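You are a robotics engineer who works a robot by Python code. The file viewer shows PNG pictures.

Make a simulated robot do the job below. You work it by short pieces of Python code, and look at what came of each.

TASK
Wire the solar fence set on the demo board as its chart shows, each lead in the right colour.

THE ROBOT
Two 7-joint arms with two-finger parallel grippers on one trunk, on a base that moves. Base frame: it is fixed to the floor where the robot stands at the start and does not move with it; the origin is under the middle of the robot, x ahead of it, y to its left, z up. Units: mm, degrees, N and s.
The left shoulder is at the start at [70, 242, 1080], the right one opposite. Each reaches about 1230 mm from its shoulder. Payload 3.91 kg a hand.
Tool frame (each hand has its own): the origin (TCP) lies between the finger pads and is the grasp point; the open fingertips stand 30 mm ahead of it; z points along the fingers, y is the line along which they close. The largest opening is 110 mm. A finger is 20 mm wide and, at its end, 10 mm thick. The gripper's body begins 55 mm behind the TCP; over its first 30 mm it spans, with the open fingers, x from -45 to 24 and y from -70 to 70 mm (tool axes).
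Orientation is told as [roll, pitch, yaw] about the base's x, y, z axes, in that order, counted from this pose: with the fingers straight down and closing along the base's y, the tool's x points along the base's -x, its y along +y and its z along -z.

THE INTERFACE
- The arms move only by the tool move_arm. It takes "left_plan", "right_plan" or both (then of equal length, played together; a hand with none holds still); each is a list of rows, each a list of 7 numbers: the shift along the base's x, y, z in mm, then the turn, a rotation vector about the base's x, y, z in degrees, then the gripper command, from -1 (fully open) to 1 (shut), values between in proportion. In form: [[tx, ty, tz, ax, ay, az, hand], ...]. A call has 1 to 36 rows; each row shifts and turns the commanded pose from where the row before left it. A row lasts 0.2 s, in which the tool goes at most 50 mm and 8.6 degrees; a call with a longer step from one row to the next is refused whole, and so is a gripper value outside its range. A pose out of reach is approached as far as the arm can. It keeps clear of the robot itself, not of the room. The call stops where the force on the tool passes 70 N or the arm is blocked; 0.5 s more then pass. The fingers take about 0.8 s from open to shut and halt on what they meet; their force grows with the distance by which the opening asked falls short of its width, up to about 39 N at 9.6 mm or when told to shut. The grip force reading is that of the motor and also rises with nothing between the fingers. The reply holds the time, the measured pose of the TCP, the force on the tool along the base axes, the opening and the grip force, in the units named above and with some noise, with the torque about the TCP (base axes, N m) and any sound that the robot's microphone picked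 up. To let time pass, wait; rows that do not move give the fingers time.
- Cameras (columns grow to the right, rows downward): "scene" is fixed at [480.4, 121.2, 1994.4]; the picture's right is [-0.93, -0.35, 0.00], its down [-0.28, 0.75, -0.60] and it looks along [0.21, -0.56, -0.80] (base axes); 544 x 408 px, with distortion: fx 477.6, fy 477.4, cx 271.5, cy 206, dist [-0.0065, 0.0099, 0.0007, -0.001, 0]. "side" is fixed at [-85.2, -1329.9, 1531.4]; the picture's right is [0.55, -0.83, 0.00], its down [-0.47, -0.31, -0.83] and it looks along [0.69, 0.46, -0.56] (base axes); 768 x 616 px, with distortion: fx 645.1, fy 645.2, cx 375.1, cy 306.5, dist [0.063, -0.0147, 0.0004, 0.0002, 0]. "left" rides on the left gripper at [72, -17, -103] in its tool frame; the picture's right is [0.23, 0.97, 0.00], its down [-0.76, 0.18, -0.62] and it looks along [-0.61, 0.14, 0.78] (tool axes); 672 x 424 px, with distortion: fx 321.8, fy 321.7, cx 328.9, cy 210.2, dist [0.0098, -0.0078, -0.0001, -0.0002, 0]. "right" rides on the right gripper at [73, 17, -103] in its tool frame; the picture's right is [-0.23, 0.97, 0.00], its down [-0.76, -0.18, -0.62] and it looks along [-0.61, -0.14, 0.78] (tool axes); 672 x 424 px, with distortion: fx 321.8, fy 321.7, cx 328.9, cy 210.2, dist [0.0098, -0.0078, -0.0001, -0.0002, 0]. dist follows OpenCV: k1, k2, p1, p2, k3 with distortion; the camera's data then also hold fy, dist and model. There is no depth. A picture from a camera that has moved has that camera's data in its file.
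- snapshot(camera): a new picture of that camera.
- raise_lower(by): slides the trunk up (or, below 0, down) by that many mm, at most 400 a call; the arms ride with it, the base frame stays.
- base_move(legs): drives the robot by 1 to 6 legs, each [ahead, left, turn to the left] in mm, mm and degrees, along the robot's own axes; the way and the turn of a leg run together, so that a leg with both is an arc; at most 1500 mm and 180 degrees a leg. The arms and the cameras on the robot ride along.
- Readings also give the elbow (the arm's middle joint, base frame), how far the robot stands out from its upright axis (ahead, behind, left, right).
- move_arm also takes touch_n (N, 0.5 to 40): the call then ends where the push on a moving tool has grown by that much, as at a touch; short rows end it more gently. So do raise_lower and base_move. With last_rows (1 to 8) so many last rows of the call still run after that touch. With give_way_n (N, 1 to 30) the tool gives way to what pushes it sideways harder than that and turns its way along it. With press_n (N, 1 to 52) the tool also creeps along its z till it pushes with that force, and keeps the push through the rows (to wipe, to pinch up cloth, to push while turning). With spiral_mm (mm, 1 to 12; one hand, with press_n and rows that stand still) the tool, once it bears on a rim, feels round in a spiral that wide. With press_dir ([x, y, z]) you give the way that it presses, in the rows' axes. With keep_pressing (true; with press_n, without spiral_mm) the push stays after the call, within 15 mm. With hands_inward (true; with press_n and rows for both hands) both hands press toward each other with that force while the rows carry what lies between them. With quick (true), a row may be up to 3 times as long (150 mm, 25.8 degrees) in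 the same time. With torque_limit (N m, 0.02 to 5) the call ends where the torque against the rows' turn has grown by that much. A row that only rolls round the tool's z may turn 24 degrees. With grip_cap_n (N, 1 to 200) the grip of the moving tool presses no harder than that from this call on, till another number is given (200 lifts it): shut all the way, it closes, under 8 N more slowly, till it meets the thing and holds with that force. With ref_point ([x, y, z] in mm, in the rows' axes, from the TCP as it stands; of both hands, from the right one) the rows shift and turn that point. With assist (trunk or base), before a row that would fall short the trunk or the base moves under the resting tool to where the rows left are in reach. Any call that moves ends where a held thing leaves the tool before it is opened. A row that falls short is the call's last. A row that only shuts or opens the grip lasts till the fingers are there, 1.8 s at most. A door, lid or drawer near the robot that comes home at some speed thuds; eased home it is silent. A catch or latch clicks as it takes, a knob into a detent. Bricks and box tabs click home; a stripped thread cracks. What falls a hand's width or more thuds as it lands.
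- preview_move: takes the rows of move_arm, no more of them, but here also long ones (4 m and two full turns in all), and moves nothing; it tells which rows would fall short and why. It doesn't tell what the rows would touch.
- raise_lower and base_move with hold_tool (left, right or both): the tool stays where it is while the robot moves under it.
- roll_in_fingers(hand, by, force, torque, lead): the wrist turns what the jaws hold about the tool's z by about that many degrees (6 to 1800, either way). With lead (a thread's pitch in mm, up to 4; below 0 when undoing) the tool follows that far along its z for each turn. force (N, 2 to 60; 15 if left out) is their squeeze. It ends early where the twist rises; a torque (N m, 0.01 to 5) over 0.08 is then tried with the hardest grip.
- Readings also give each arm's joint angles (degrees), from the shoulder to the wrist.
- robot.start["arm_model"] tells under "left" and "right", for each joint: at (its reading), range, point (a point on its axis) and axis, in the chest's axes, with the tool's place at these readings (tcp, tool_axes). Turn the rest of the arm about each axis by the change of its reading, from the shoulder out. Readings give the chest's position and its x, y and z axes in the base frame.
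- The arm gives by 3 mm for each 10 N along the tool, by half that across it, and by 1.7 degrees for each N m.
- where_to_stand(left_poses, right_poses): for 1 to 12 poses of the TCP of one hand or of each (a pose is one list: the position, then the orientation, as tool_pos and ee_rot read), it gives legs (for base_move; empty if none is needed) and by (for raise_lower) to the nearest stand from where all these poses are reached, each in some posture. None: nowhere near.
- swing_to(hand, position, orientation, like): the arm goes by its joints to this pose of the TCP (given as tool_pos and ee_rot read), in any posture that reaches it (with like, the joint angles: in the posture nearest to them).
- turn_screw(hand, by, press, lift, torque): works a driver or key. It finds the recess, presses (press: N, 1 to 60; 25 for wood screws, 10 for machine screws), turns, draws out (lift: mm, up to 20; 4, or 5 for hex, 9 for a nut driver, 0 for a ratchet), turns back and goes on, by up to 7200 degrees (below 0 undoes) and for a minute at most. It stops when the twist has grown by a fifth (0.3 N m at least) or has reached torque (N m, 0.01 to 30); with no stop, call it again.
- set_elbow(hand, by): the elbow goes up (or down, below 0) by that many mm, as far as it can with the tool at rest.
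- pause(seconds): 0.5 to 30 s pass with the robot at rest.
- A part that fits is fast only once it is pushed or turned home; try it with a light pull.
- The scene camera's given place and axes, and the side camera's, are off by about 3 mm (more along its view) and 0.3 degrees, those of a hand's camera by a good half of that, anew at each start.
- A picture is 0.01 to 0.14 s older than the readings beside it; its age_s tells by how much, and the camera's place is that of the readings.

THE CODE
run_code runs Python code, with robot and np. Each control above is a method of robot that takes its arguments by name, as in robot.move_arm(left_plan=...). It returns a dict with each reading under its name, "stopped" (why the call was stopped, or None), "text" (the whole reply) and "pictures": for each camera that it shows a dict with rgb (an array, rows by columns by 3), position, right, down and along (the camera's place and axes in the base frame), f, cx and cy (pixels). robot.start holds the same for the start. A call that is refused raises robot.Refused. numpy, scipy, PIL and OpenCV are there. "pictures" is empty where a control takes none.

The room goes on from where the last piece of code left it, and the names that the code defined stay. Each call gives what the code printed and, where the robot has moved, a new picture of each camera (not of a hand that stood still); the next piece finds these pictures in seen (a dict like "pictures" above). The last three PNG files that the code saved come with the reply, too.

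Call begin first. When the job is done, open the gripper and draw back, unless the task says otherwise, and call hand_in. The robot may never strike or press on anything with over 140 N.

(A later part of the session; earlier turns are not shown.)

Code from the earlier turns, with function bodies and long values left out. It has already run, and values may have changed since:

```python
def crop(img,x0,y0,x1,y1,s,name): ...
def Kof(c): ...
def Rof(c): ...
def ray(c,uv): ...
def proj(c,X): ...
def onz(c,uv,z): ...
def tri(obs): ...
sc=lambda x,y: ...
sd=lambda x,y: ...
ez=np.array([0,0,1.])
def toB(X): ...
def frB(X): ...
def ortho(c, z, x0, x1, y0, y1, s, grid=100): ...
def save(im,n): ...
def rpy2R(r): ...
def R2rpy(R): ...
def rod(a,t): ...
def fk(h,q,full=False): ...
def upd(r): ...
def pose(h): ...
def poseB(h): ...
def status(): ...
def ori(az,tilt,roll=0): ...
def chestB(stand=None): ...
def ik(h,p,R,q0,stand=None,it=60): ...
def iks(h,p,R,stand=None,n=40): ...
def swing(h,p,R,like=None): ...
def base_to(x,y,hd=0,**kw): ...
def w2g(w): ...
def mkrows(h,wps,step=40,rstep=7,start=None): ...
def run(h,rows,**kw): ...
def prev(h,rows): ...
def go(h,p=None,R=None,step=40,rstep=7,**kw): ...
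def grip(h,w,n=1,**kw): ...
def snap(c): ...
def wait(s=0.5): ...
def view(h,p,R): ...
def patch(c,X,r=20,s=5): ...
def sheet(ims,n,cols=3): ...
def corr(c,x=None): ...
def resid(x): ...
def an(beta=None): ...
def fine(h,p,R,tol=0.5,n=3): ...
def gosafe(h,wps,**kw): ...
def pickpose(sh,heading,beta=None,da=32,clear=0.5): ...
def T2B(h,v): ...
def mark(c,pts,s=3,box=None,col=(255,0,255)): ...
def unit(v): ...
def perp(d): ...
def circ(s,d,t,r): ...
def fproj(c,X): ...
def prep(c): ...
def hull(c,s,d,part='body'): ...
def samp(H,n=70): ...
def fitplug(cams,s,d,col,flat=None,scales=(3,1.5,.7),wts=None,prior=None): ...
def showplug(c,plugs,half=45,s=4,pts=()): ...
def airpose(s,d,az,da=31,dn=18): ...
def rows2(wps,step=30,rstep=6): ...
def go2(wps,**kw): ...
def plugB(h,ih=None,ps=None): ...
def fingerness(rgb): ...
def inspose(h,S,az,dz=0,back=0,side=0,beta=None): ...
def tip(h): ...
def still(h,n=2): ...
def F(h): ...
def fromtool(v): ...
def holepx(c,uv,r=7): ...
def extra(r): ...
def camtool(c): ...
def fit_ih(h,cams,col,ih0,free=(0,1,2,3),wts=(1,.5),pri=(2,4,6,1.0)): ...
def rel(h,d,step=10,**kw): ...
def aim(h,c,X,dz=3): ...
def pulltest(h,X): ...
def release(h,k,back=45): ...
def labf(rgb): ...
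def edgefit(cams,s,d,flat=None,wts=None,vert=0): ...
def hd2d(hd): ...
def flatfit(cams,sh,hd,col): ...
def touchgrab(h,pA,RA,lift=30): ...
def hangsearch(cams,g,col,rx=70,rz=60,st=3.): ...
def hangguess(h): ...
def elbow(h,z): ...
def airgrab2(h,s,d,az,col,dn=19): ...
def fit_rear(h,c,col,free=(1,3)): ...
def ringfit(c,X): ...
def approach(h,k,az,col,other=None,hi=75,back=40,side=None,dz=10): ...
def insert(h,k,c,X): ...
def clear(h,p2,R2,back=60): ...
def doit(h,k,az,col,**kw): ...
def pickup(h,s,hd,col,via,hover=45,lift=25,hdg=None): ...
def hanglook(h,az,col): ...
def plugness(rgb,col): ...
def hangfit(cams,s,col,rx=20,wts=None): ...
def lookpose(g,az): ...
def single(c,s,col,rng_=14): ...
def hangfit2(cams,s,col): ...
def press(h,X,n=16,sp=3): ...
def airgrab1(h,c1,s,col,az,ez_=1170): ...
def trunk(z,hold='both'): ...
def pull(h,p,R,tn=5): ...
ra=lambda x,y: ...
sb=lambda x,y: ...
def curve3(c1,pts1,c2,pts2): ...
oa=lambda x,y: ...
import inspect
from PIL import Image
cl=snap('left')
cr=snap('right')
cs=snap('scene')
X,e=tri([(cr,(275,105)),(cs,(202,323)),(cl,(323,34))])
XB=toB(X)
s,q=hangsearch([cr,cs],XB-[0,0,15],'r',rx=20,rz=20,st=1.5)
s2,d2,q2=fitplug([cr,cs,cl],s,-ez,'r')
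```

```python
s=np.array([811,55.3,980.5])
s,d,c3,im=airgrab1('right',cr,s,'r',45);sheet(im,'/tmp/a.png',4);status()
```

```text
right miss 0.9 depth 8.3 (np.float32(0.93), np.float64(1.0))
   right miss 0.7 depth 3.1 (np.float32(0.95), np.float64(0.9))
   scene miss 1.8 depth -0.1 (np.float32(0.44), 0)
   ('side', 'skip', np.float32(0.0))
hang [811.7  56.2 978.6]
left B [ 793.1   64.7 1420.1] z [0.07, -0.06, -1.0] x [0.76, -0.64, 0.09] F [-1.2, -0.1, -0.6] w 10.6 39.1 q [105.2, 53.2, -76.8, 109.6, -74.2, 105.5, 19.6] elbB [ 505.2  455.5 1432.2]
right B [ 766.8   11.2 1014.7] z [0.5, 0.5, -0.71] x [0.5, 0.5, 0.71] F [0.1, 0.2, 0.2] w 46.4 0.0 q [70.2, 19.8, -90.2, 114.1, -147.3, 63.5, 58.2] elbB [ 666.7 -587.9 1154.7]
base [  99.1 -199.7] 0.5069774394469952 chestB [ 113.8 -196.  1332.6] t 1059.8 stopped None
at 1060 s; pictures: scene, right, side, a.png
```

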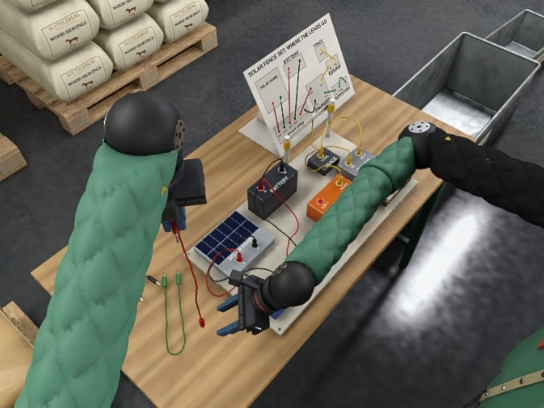

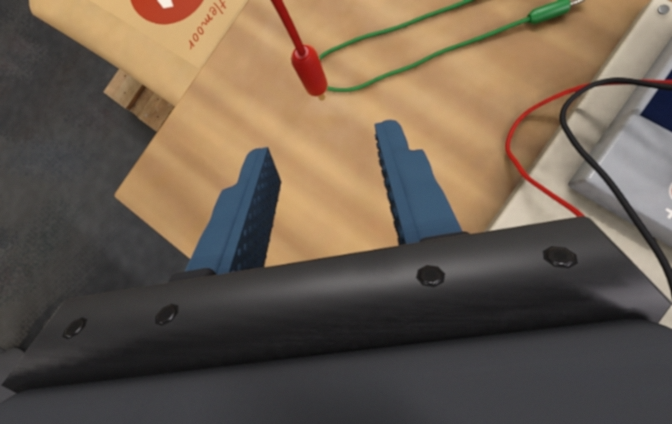

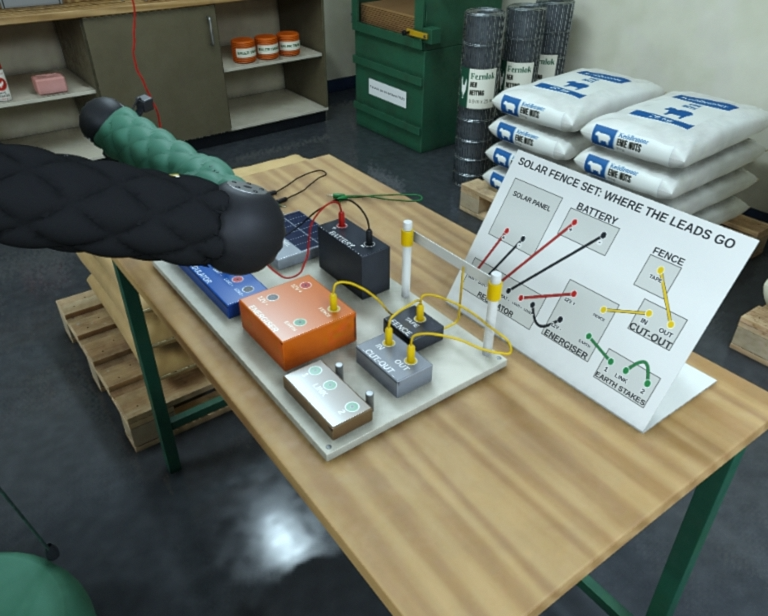

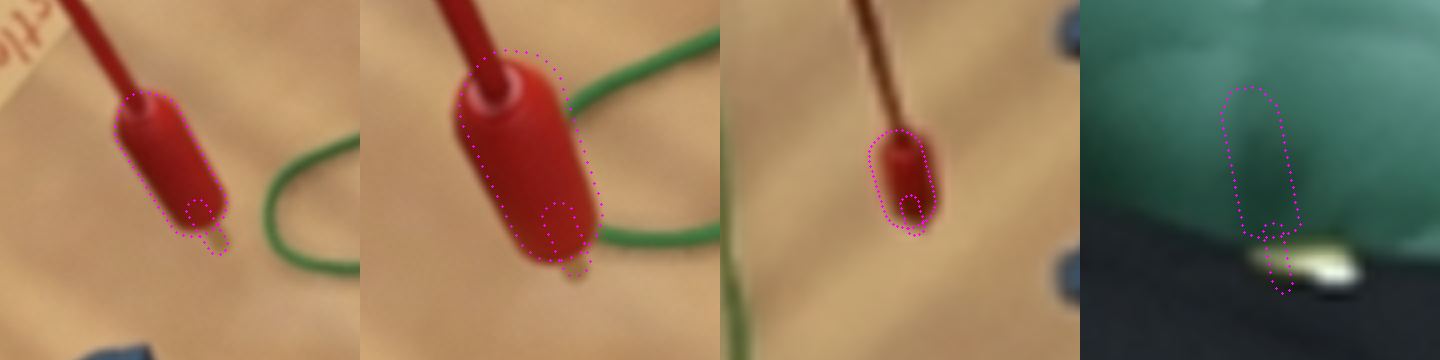

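```python
c4,c5=airgrab2('right',s+[0,0,1],d,45,'r')
sheet([showplug(k,[plugB('right',None,camtool(k))]) for k in (c4,c5)],'/tmp/a.png',2);status()
```

```text
w 10.3 39.3 [-0.   0.4 -0.1]
[33.  16.2  0.  -0.3]
left B [ 793.1   64.7 1420.1] z [0.07, -0.06, -1.0] x [0.76, -0.64, 0.09] F [-0.4, 0.6, -0.6] w 10.6 39.2 q [105.2, 53.2, -76.8, 109.7, -74.2, 105.5, 19.7] elbB [ 505.2  455.5 1432.2]
right B [ 801.    43.2 1015. ] z [0.5, 0.5, -0.71] x [0.5, 0.5, 0.7] F [0.1, 0.4, -0.1] w 10.3 39.3 q [71.2, 16.3, -89.8, 107.9, -145.0, 61.6, 56.2] elbB [ 674.7 -555.5 1162.2]
base [  99.1 -199.7] 0.5069774394469952 chestB [ 114.8 -195.4 1333. ] t 1065.2 stopped None
at 1066 s; pictures: scene, right, side, a.png
```

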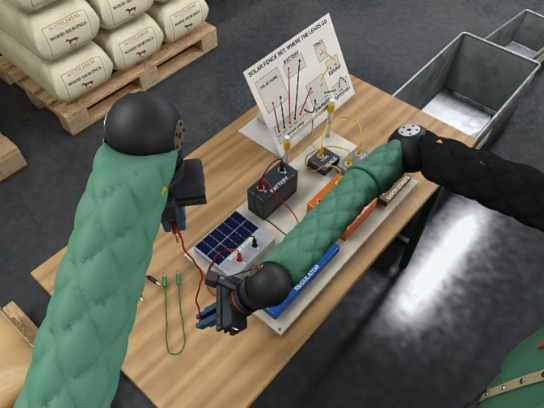

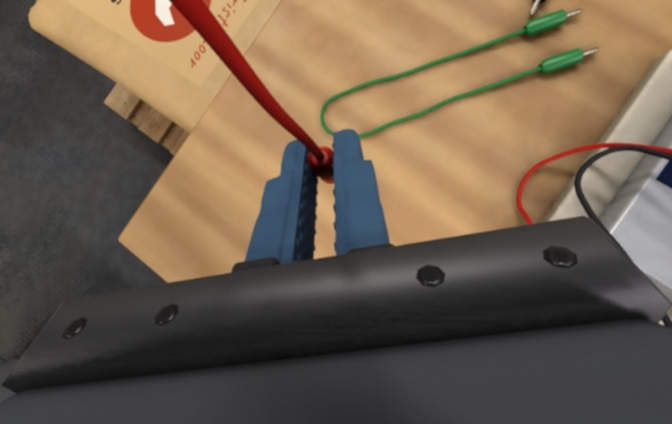

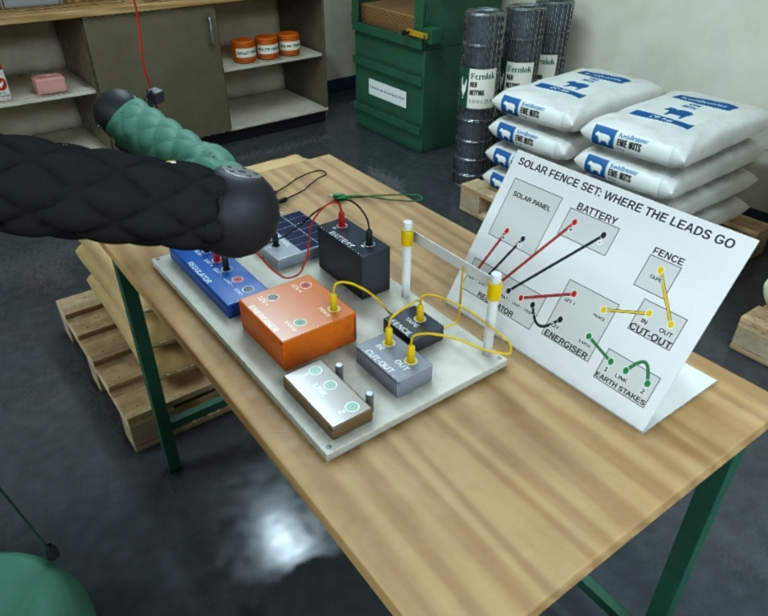

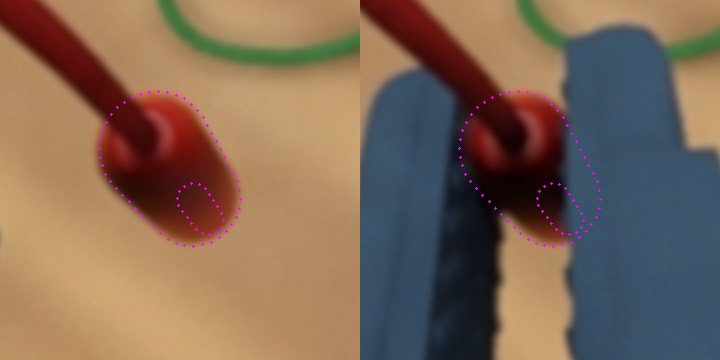

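```python
go2([{'left':([770,50,1300],ori(-35,15)),'right':([830,-130,1110],ori(40,35))},{'left':([790,-50,1200],ori(-25,30)),'right':([850,-270,1200],ori(25,30))}],step=15,rstep=3)
wait(1.5);status()
cl=snap('left');cs=snap('scene');cd=snap('side')
pl=poseB('left')[0]
sheet([showplug(cl,[],90,3,[pl]) if False else showplug(cl,[plugB('left',None,camtool(cl))],90,3),showplug(cs,[plugB('left',None,poseB('left'))],45,6),showplug(cd,[plugB('left',None,poseB('left'))],45,6)],'/tmp/a.png',3)
```

```text
left B [ 790.2  -54.9 1202.8] z [0.45, -0.21, -0.87] x [0.79, -0.36, 0.5] F [-0.2, -0.1, 0.0] w 10.6 38.9 q [86.5, 52.9, -82.2, 127.8, -112.0, 75.8, 51.3] elbB [ 519.6  455.8 1324.9]
right B [ 846.1 -271.1 1200.7] z [0.46, 0.21, -0.86] x [0.78, 0.37, 0.5] F [-0.6, -0.9, 0.5] w 10.4 38.9 q [84.9, 43.5, -80.8, 119.6, -114.6, 77.5, 52.0] elbB [ 590.8 -783.4 1309.7]
base [  99.1 -199.7] 0.5069774394469952 chestB [ 114.5 -199.8 1342.7] t 1073.5 stopped None
at 1073 s; pictures: scene, right, left, side, a.png
```

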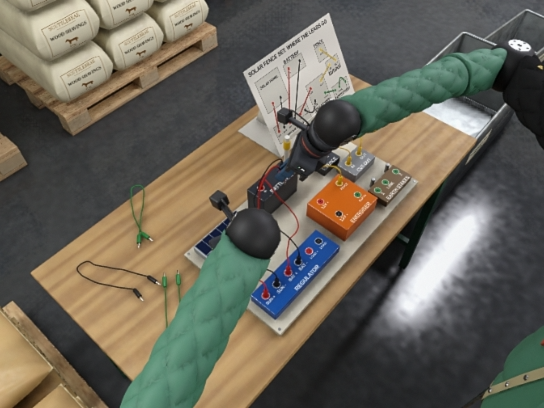

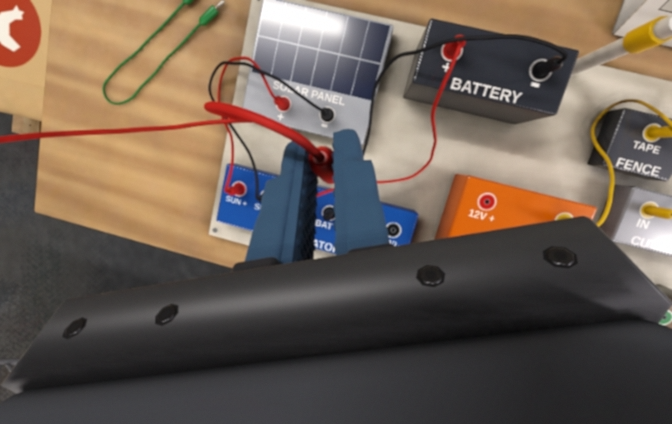

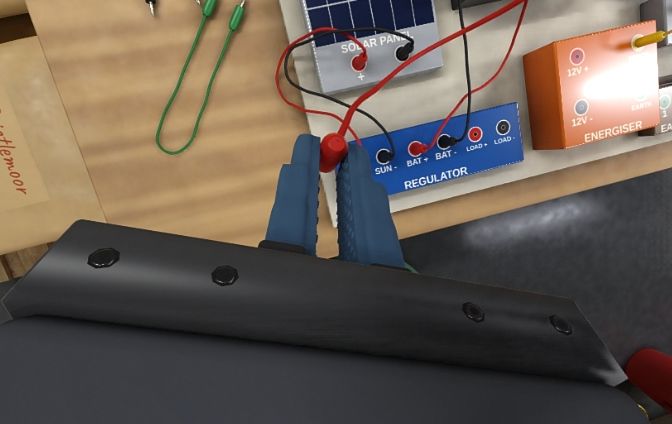

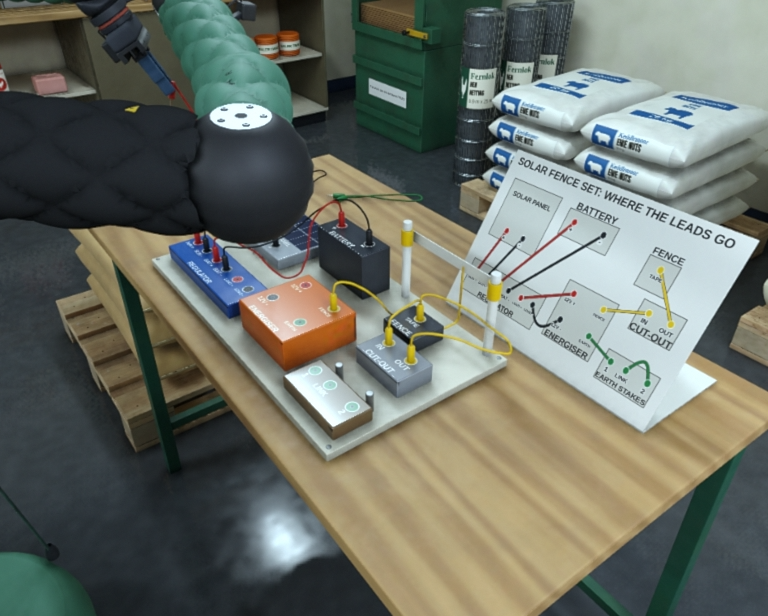

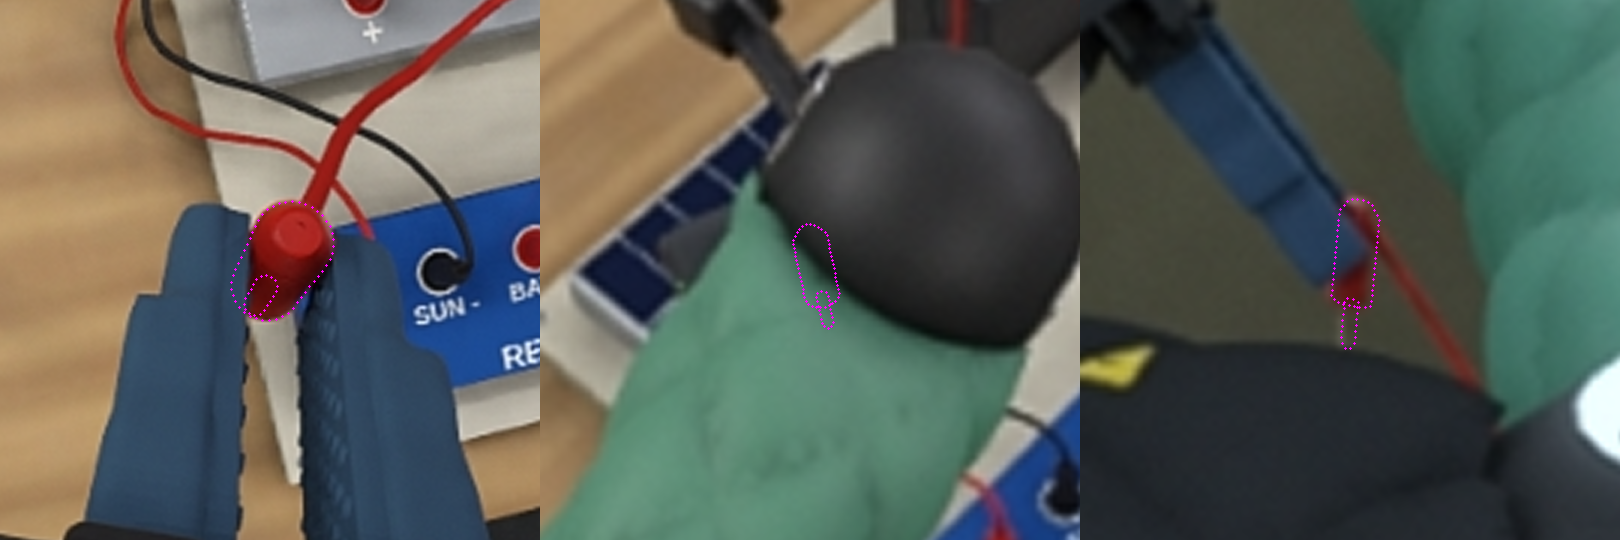

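```python
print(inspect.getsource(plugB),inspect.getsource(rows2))
def rear(h,pose):
    s,d=plugB(h,None,pose);return s-30*d,d
Lp=(np.array([790,-30,1150.]),ori(-65,5));Rp=(np.array([850,-370,1320.]),ori(55,5))
a,da_=rear('left',Lp);b,db_=rear('right',Rp);print(a,da_,b,db_,np.linalg.norm(a-b))
o=rows2([{'left':Lp,'right':Rp}],step=12,rstep=3)
print(robot.preview_move(left_plan=o['left'],right_plan=o['right'])['text'])
```

```text
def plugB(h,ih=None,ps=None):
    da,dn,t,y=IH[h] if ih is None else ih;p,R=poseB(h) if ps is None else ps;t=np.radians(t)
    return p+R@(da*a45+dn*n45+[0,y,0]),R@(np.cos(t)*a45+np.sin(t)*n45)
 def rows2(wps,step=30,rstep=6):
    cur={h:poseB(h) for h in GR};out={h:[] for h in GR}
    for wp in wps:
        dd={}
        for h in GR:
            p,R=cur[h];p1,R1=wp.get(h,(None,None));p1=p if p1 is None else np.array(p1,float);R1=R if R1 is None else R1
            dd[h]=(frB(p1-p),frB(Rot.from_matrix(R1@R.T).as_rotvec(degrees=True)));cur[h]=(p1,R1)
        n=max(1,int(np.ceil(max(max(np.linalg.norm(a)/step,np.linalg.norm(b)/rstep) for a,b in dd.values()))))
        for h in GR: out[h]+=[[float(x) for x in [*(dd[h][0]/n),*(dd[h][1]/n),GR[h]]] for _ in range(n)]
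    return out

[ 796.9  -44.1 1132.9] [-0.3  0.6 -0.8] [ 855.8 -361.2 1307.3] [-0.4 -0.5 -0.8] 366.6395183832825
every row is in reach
at 1073 s; pictures: scene, side
```

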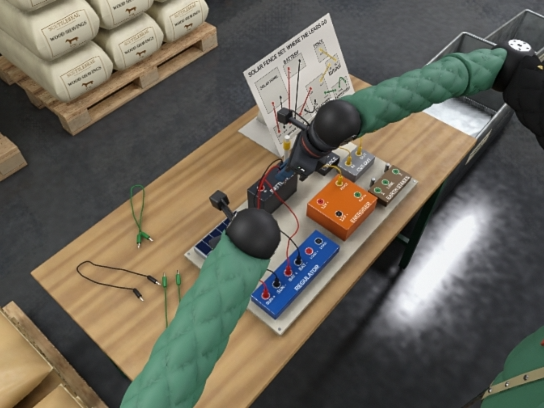

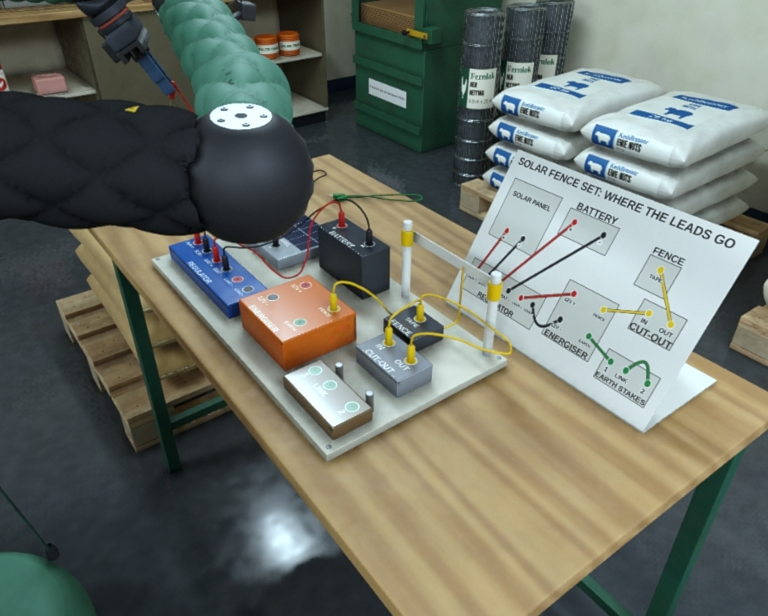

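```python
Rp=(np.array([850,-355,1312.]),ori(55,5))
go2([{'left':Lp,'right':Rp}],step=10,rstep=2.5);wait(1.5);status()
def ends():
    cl=snap('left');cr=snap('right');cs=snap('scene');cd=snap('side')
    sheet([showplug(cl,[plugB('left',None,camtool(cl))],90,3),showplug(cr,[plugB('right',None,camtool(cr))],90,3),showplug(cd,[plugB('left',None,poseB('left'))],45,6)],'/tmp/a.png',3)
ends()
```

```text
left B [ 789.3  -30.7 1150.3] z [0.04, -0.08, -1.0] x [0.42, -0.9, 0.08] F [-0.2, -0.4, 0.0] w 10.6 39.2 q [88.1, 49.4, -86.6, 117.7, -91.0, 87.3, 2.7] elbB [ 545.2  432.4 1328. ]
right B [ 851.5 -354.1 1312.2] z [0.05, 0.07, -1.0] x [0.58, 0.81, 0.09] F [-0.8, 0.6, -0.8] w 10.4 38.7 q [95.1, 43.9, -77.6, 106.7, -83.0, 98.9, 9.6] elbB [ 585.3 -790.  1381.6]
base [  99.1 -199.7] 0.5069774394469952 chestB [ 114.1 -199.3 1336.8] t 1079.4 stopped None
at 1079 s; pictures: scene, right, left, side, a.png
```

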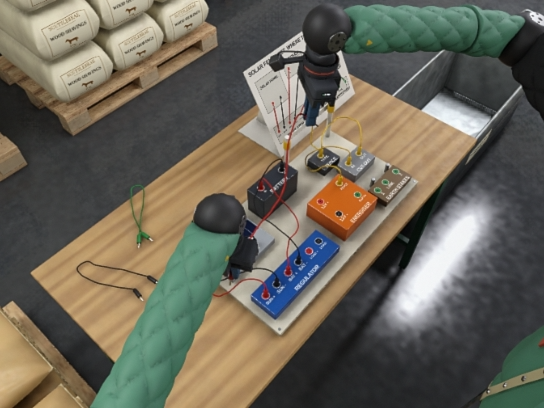

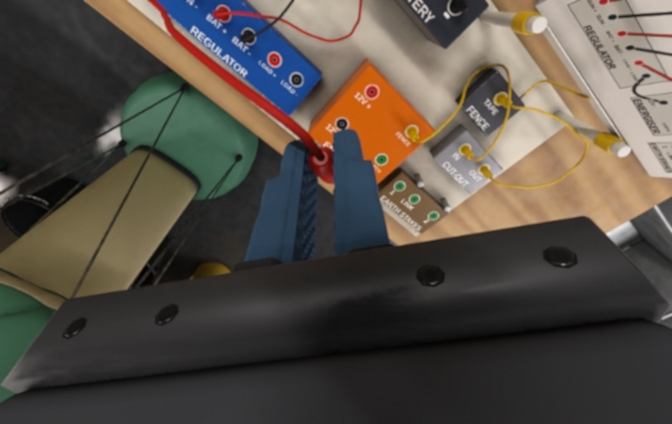

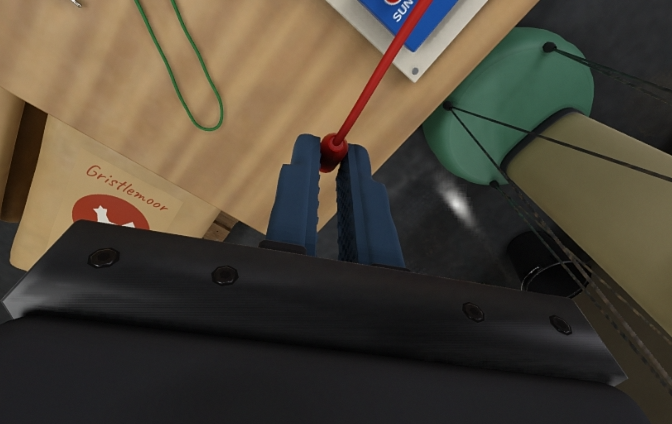

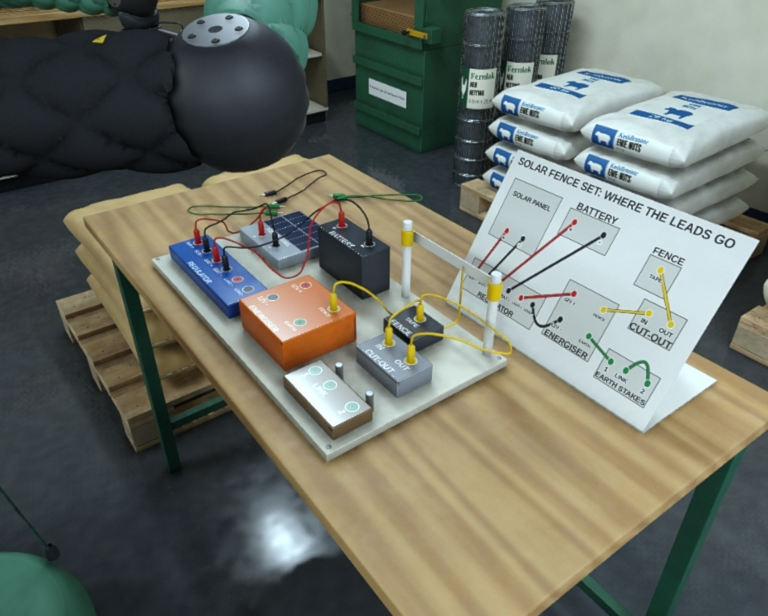

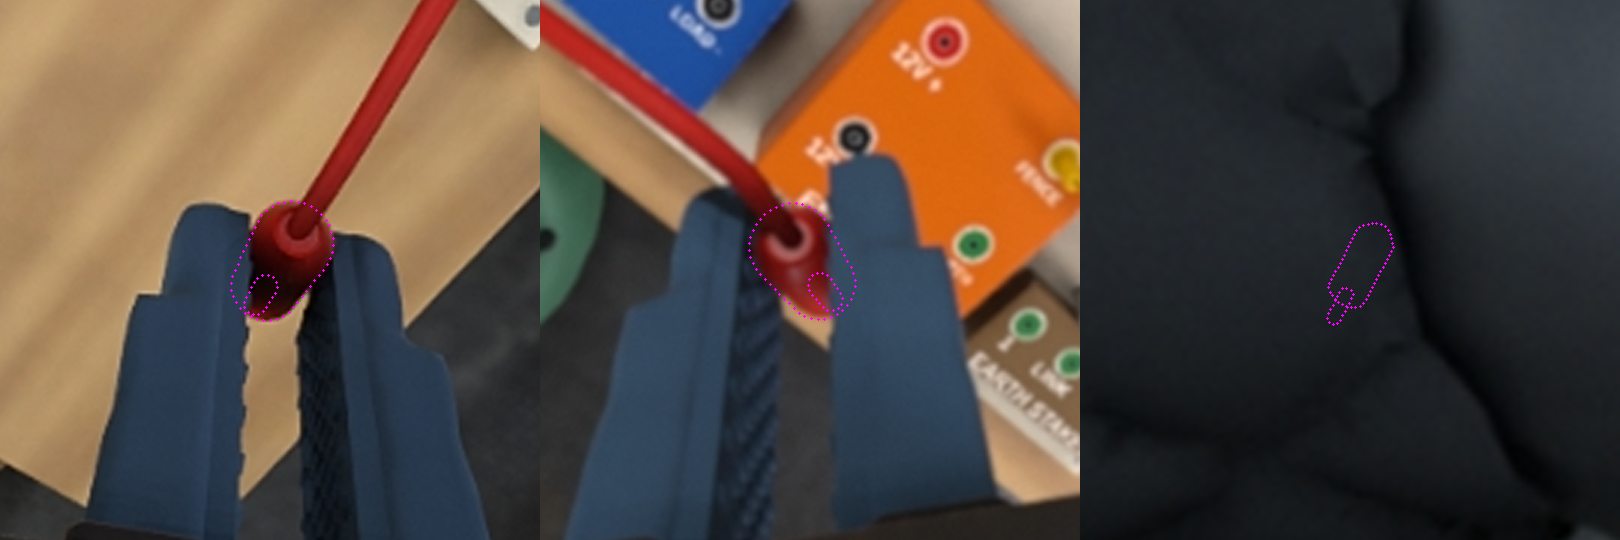

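```python
go2([{'left':([790,-50,1200],ori(-25,30)),'right':([850,-270,1200],ori(25,30))}],step=10,rstep=2.5);wait(1.5);status();ends()
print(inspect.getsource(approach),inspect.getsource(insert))
```

```text
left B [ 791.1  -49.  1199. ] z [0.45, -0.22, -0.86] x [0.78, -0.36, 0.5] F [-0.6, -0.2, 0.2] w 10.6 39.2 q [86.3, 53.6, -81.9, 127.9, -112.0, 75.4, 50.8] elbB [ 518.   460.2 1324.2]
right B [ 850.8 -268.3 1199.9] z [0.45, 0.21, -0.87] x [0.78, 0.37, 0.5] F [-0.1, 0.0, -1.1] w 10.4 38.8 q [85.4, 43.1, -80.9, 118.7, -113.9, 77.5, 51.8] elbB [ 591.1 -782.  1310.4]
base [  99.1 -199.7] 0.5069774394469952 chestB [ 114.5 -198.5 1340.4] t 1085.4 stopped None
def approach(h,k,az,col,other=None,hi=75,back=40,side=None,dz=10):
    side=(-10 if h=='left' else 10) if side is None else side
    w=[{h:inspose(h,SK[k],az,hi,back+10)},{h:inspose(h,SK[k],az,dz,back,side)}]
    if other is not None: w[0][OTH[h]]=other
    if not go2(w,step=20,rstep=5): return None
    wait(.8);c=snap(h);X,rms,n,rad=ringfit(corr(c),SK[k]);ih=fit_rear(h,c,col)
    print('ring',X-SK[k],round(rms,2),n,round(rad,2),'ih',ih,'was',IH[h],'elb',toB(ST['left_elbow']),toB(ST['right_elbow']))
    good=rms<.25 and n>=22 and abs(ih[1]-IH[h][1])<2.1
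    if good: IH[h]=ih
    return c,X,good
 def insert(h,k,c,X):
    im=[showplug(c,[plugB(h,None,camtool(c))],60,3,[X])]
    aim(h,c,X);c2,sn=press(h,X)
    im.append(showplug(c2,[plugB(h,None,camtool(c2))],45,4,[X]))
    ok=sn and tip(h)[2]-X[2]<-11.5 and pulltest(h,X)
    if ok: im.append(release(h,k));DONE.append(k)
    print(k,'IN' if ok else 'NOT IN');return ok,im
at 1085 s; pictures: scene, right, left, side, a.png
```

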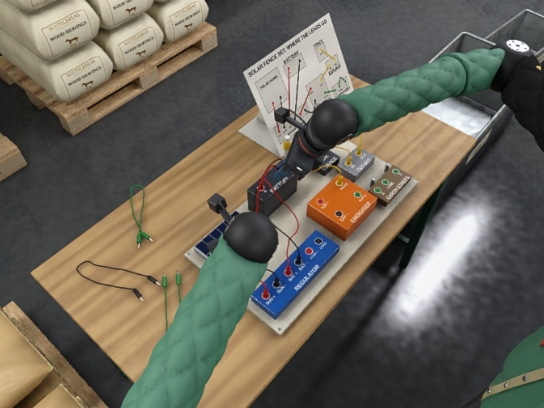

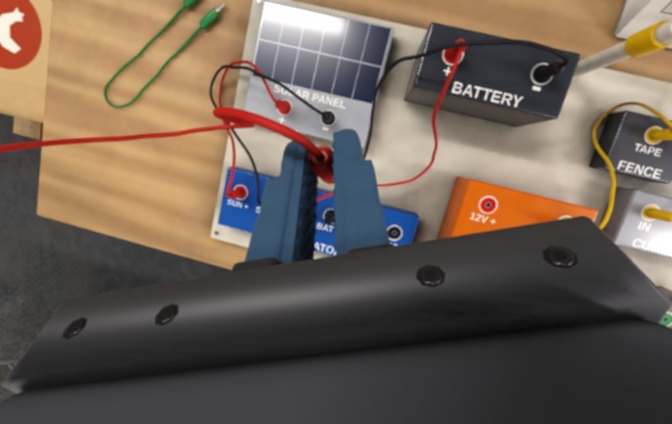

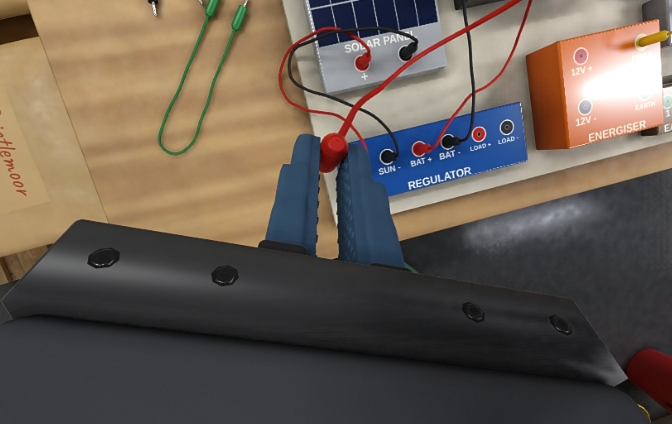

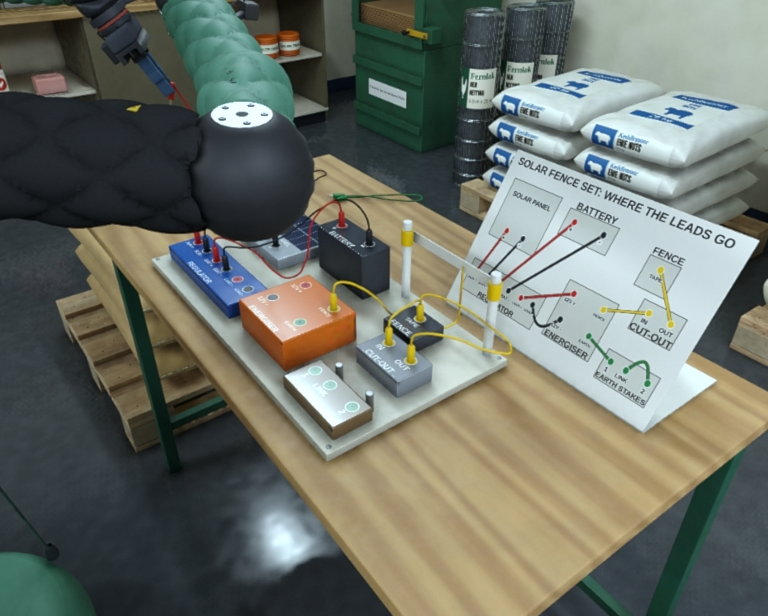

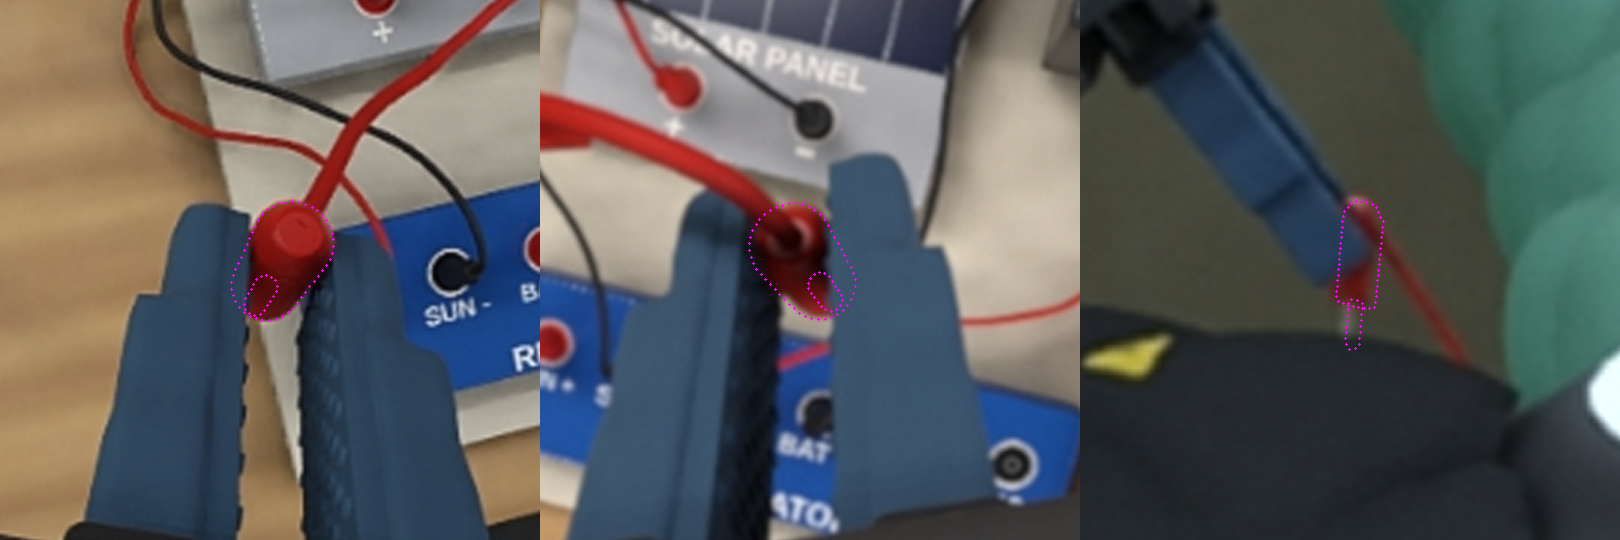

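```python
base_to(70,-350);status()
trunk(1250);status()
```

```text
left B [ 762.6 -206.3 1200.9] z [0.45, -0.22, -0.86] x [0.78, -0.37, 0.5] F [-0.4, 0.1, -0.2] w 10.6 38.7 q [86.3, 53.6, -81.9, 127.9, -112.0, 75.4, 50.8] elbB [ 494.6  299.7 1322.7]
right B [ 822.3 -426.6 1200.2] z [0.45, 0.22, -0.86] x [0.78, 0.36, 0.5] F [-0.4, -0.5, 0.0] w 10.4 39.1 q [85.4, 43.1, -80.9, 118.7, -113.9, 77.5, 51.8] elbB [ 562.4 -936.  1308.7]
base [  75.1 -358.7] 0.10697743944699667 chestB [  86.4 -354.8 1339. ] t 1087.4 stopped None
left B [ 761.7 -204.1 1200.6] z [0.45, -0.22, -0.86] x [0.78, -0.37, 0.5] F [0.1, 0.2, 0.2] w 10.6 38.7 q [92.5, 52.7, -78.1, 126.3, -103.6, 80.0, 49.2] elbB [ 496.5  295.3 1276.4]
right B [ 823.  -425.  1201.1] z [0.45, 0.21, -0.87] x [0.79, 0.37, 0.5] F [-0.3, -0.5, 0.2] w 10.4 39.1 q [90.9, 42.3, -77.4, 117.3, -106.8, 81.8, 50.3] elbB [ 570.9 -930.5 1270.9]
base [  75.2 -358.4] 0.10697743944699667 chestB [  85.2 -353.7 1253.9] t 1089.7 stopped None
at 1090 s; pictures: scene, right, left, side
```

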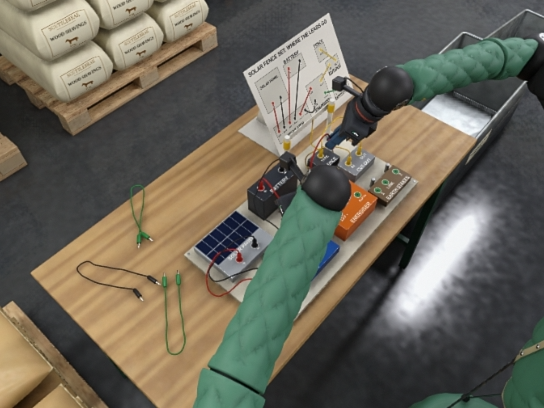

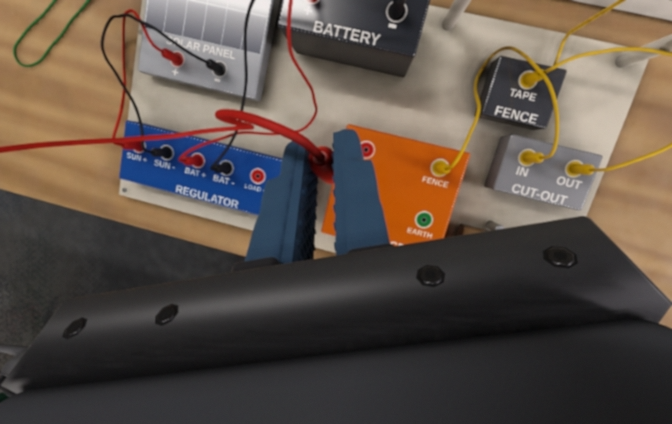

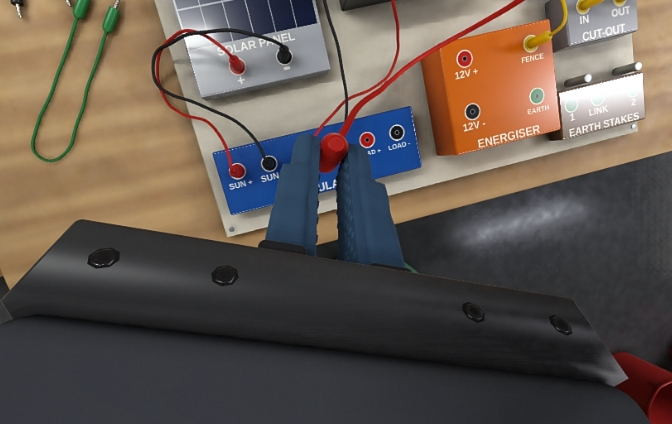

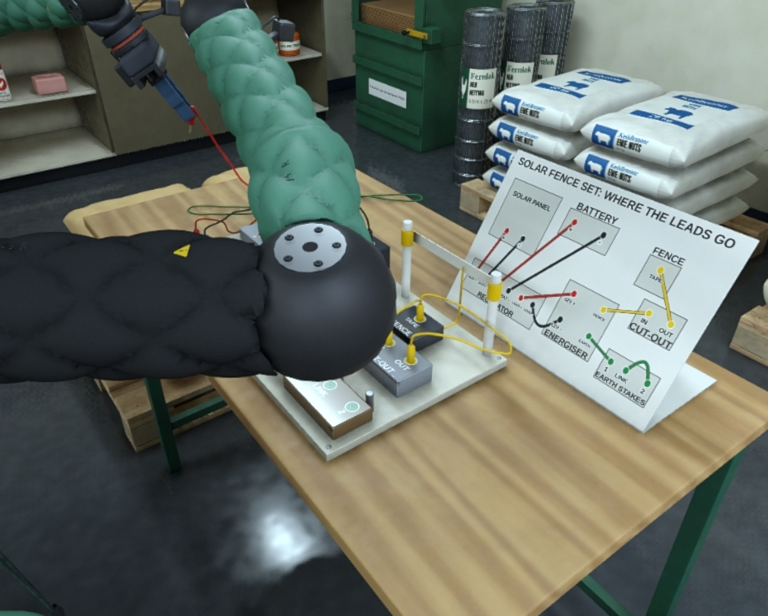

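```python
go2([{'left':([790,-195,1140],ori(-25,45)),'right':([810,-425,1130],ori(15,45))}],step=15,rstep=3)
ok,im=doit('right','12+',8,'r',other=([810,-195,1105],ori(-25,45)),hi=70,back=40)
sheet(im,'/tmp/a.png',3);status()
```

```text
ring [0.7 0.8 0. ] 0.03 41 8.8 ih [33.  16.2  0.  -0.3] was [33.  16.2  0.  -0.3] elb [ 470.   318.  1209.4] [ 543.5 -943.6 1134.9]
STOP right stopped in row 5 (right hand): it sank and bears again, or is held from two sides; the commanded pose is now the measured one
["right joints allow a turn about the tool's z of: [130.0, -290.0]", 'the right tool went since the first touch: [-0.3, 0.1, -6.2]', 'heard: snap']
tip [ -1.    0.2 -14.7] [ -0.5  -0.1 -16.1] F [-0.5  0.5  2.1] w 10.4
pull held True rise 0.0 F [ 0.2  0.9 -2.1] after -0.1 []
12+ IN
left B [ 808.3 -193.3 1106.1] z [0.65, -0.3, -0.7] x [0.64, -0.29, 0.71] F [0.2, 0.5, 0.3] w 10.6 38.9 q [81.1, 56.1, -80.7, 126.9, -127.7, 63.2, 52.6] elbB [ 467.4  317.3 1206.1]
right B [ 799.9 -441.1  988.7] z [0.71, 0.1, -0.7] x [0.69, 0.1, 0.72] F [-0.4, 0.0, 0.6] w 25.9 0.0 q [72.5, 44.7, -85.8, 125.5, -149.7, 77.7, 77.2] elbB [ 535.9 -947.6 1129.4]
base [  75.2 -358.4] 0.10697743944699667 chestB [  82.7 -353.7 1253.1] t 1110.0 stopped None
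at 1110 s; pictures: scene, right, left, side, a.png
```

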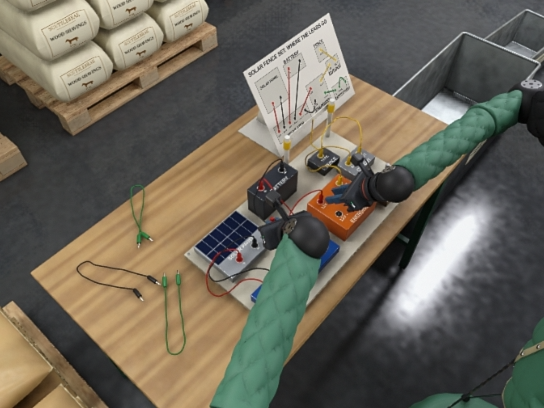

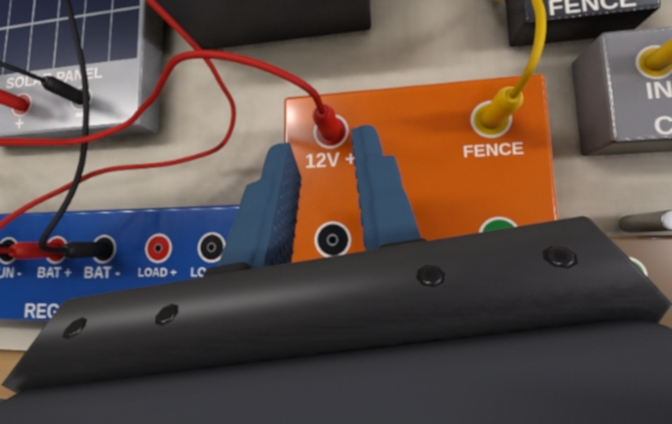

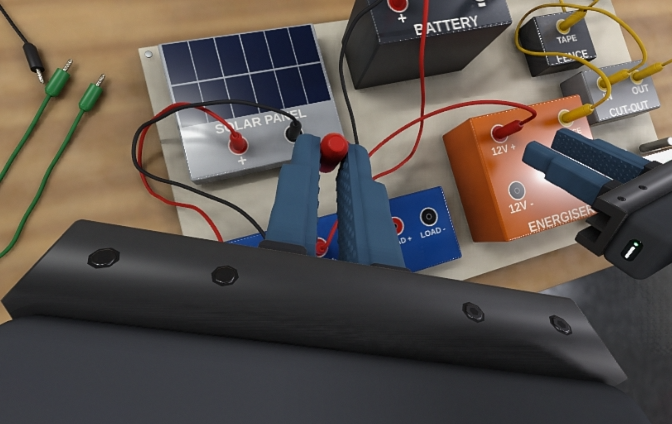

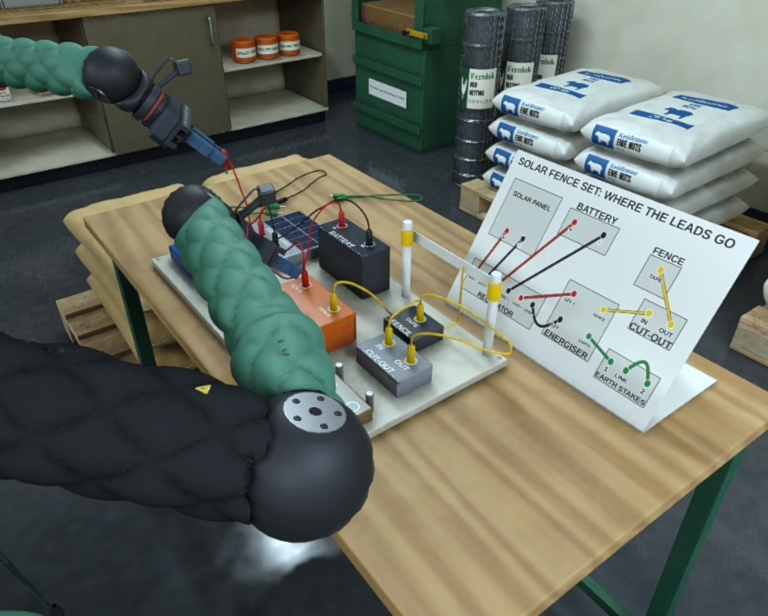

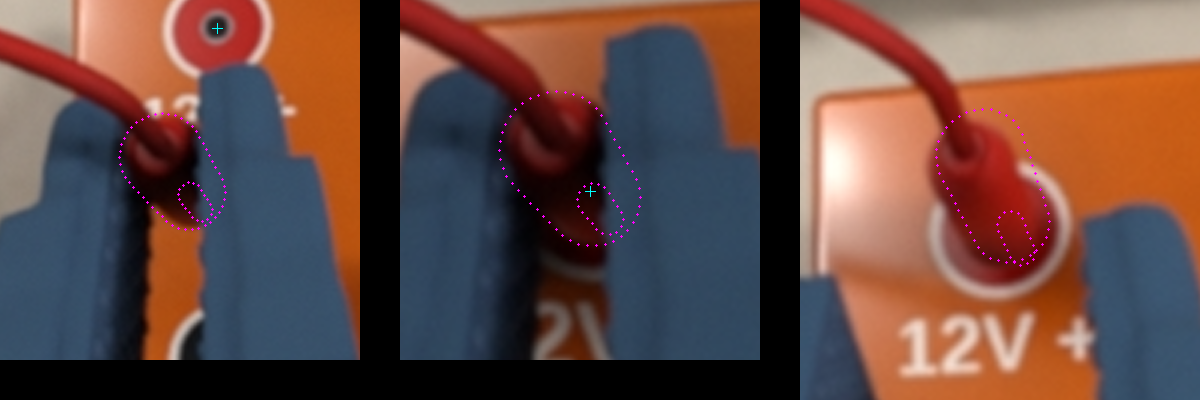

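```python
cr=snap('right');cl=snap('left')
Image.fromarray(cr['rgb'][30:280,0:260]).resize((1040,1000),Image.BICUBIC).save('/tmp/a.png')
Image.fromarray(cl['rgb'][60:260,280:540]).resize((1040,800),Image.BICUBIC).save('/tmp/b.png')
```

```text
at 1110 s; pictures: a.png, b.png
```

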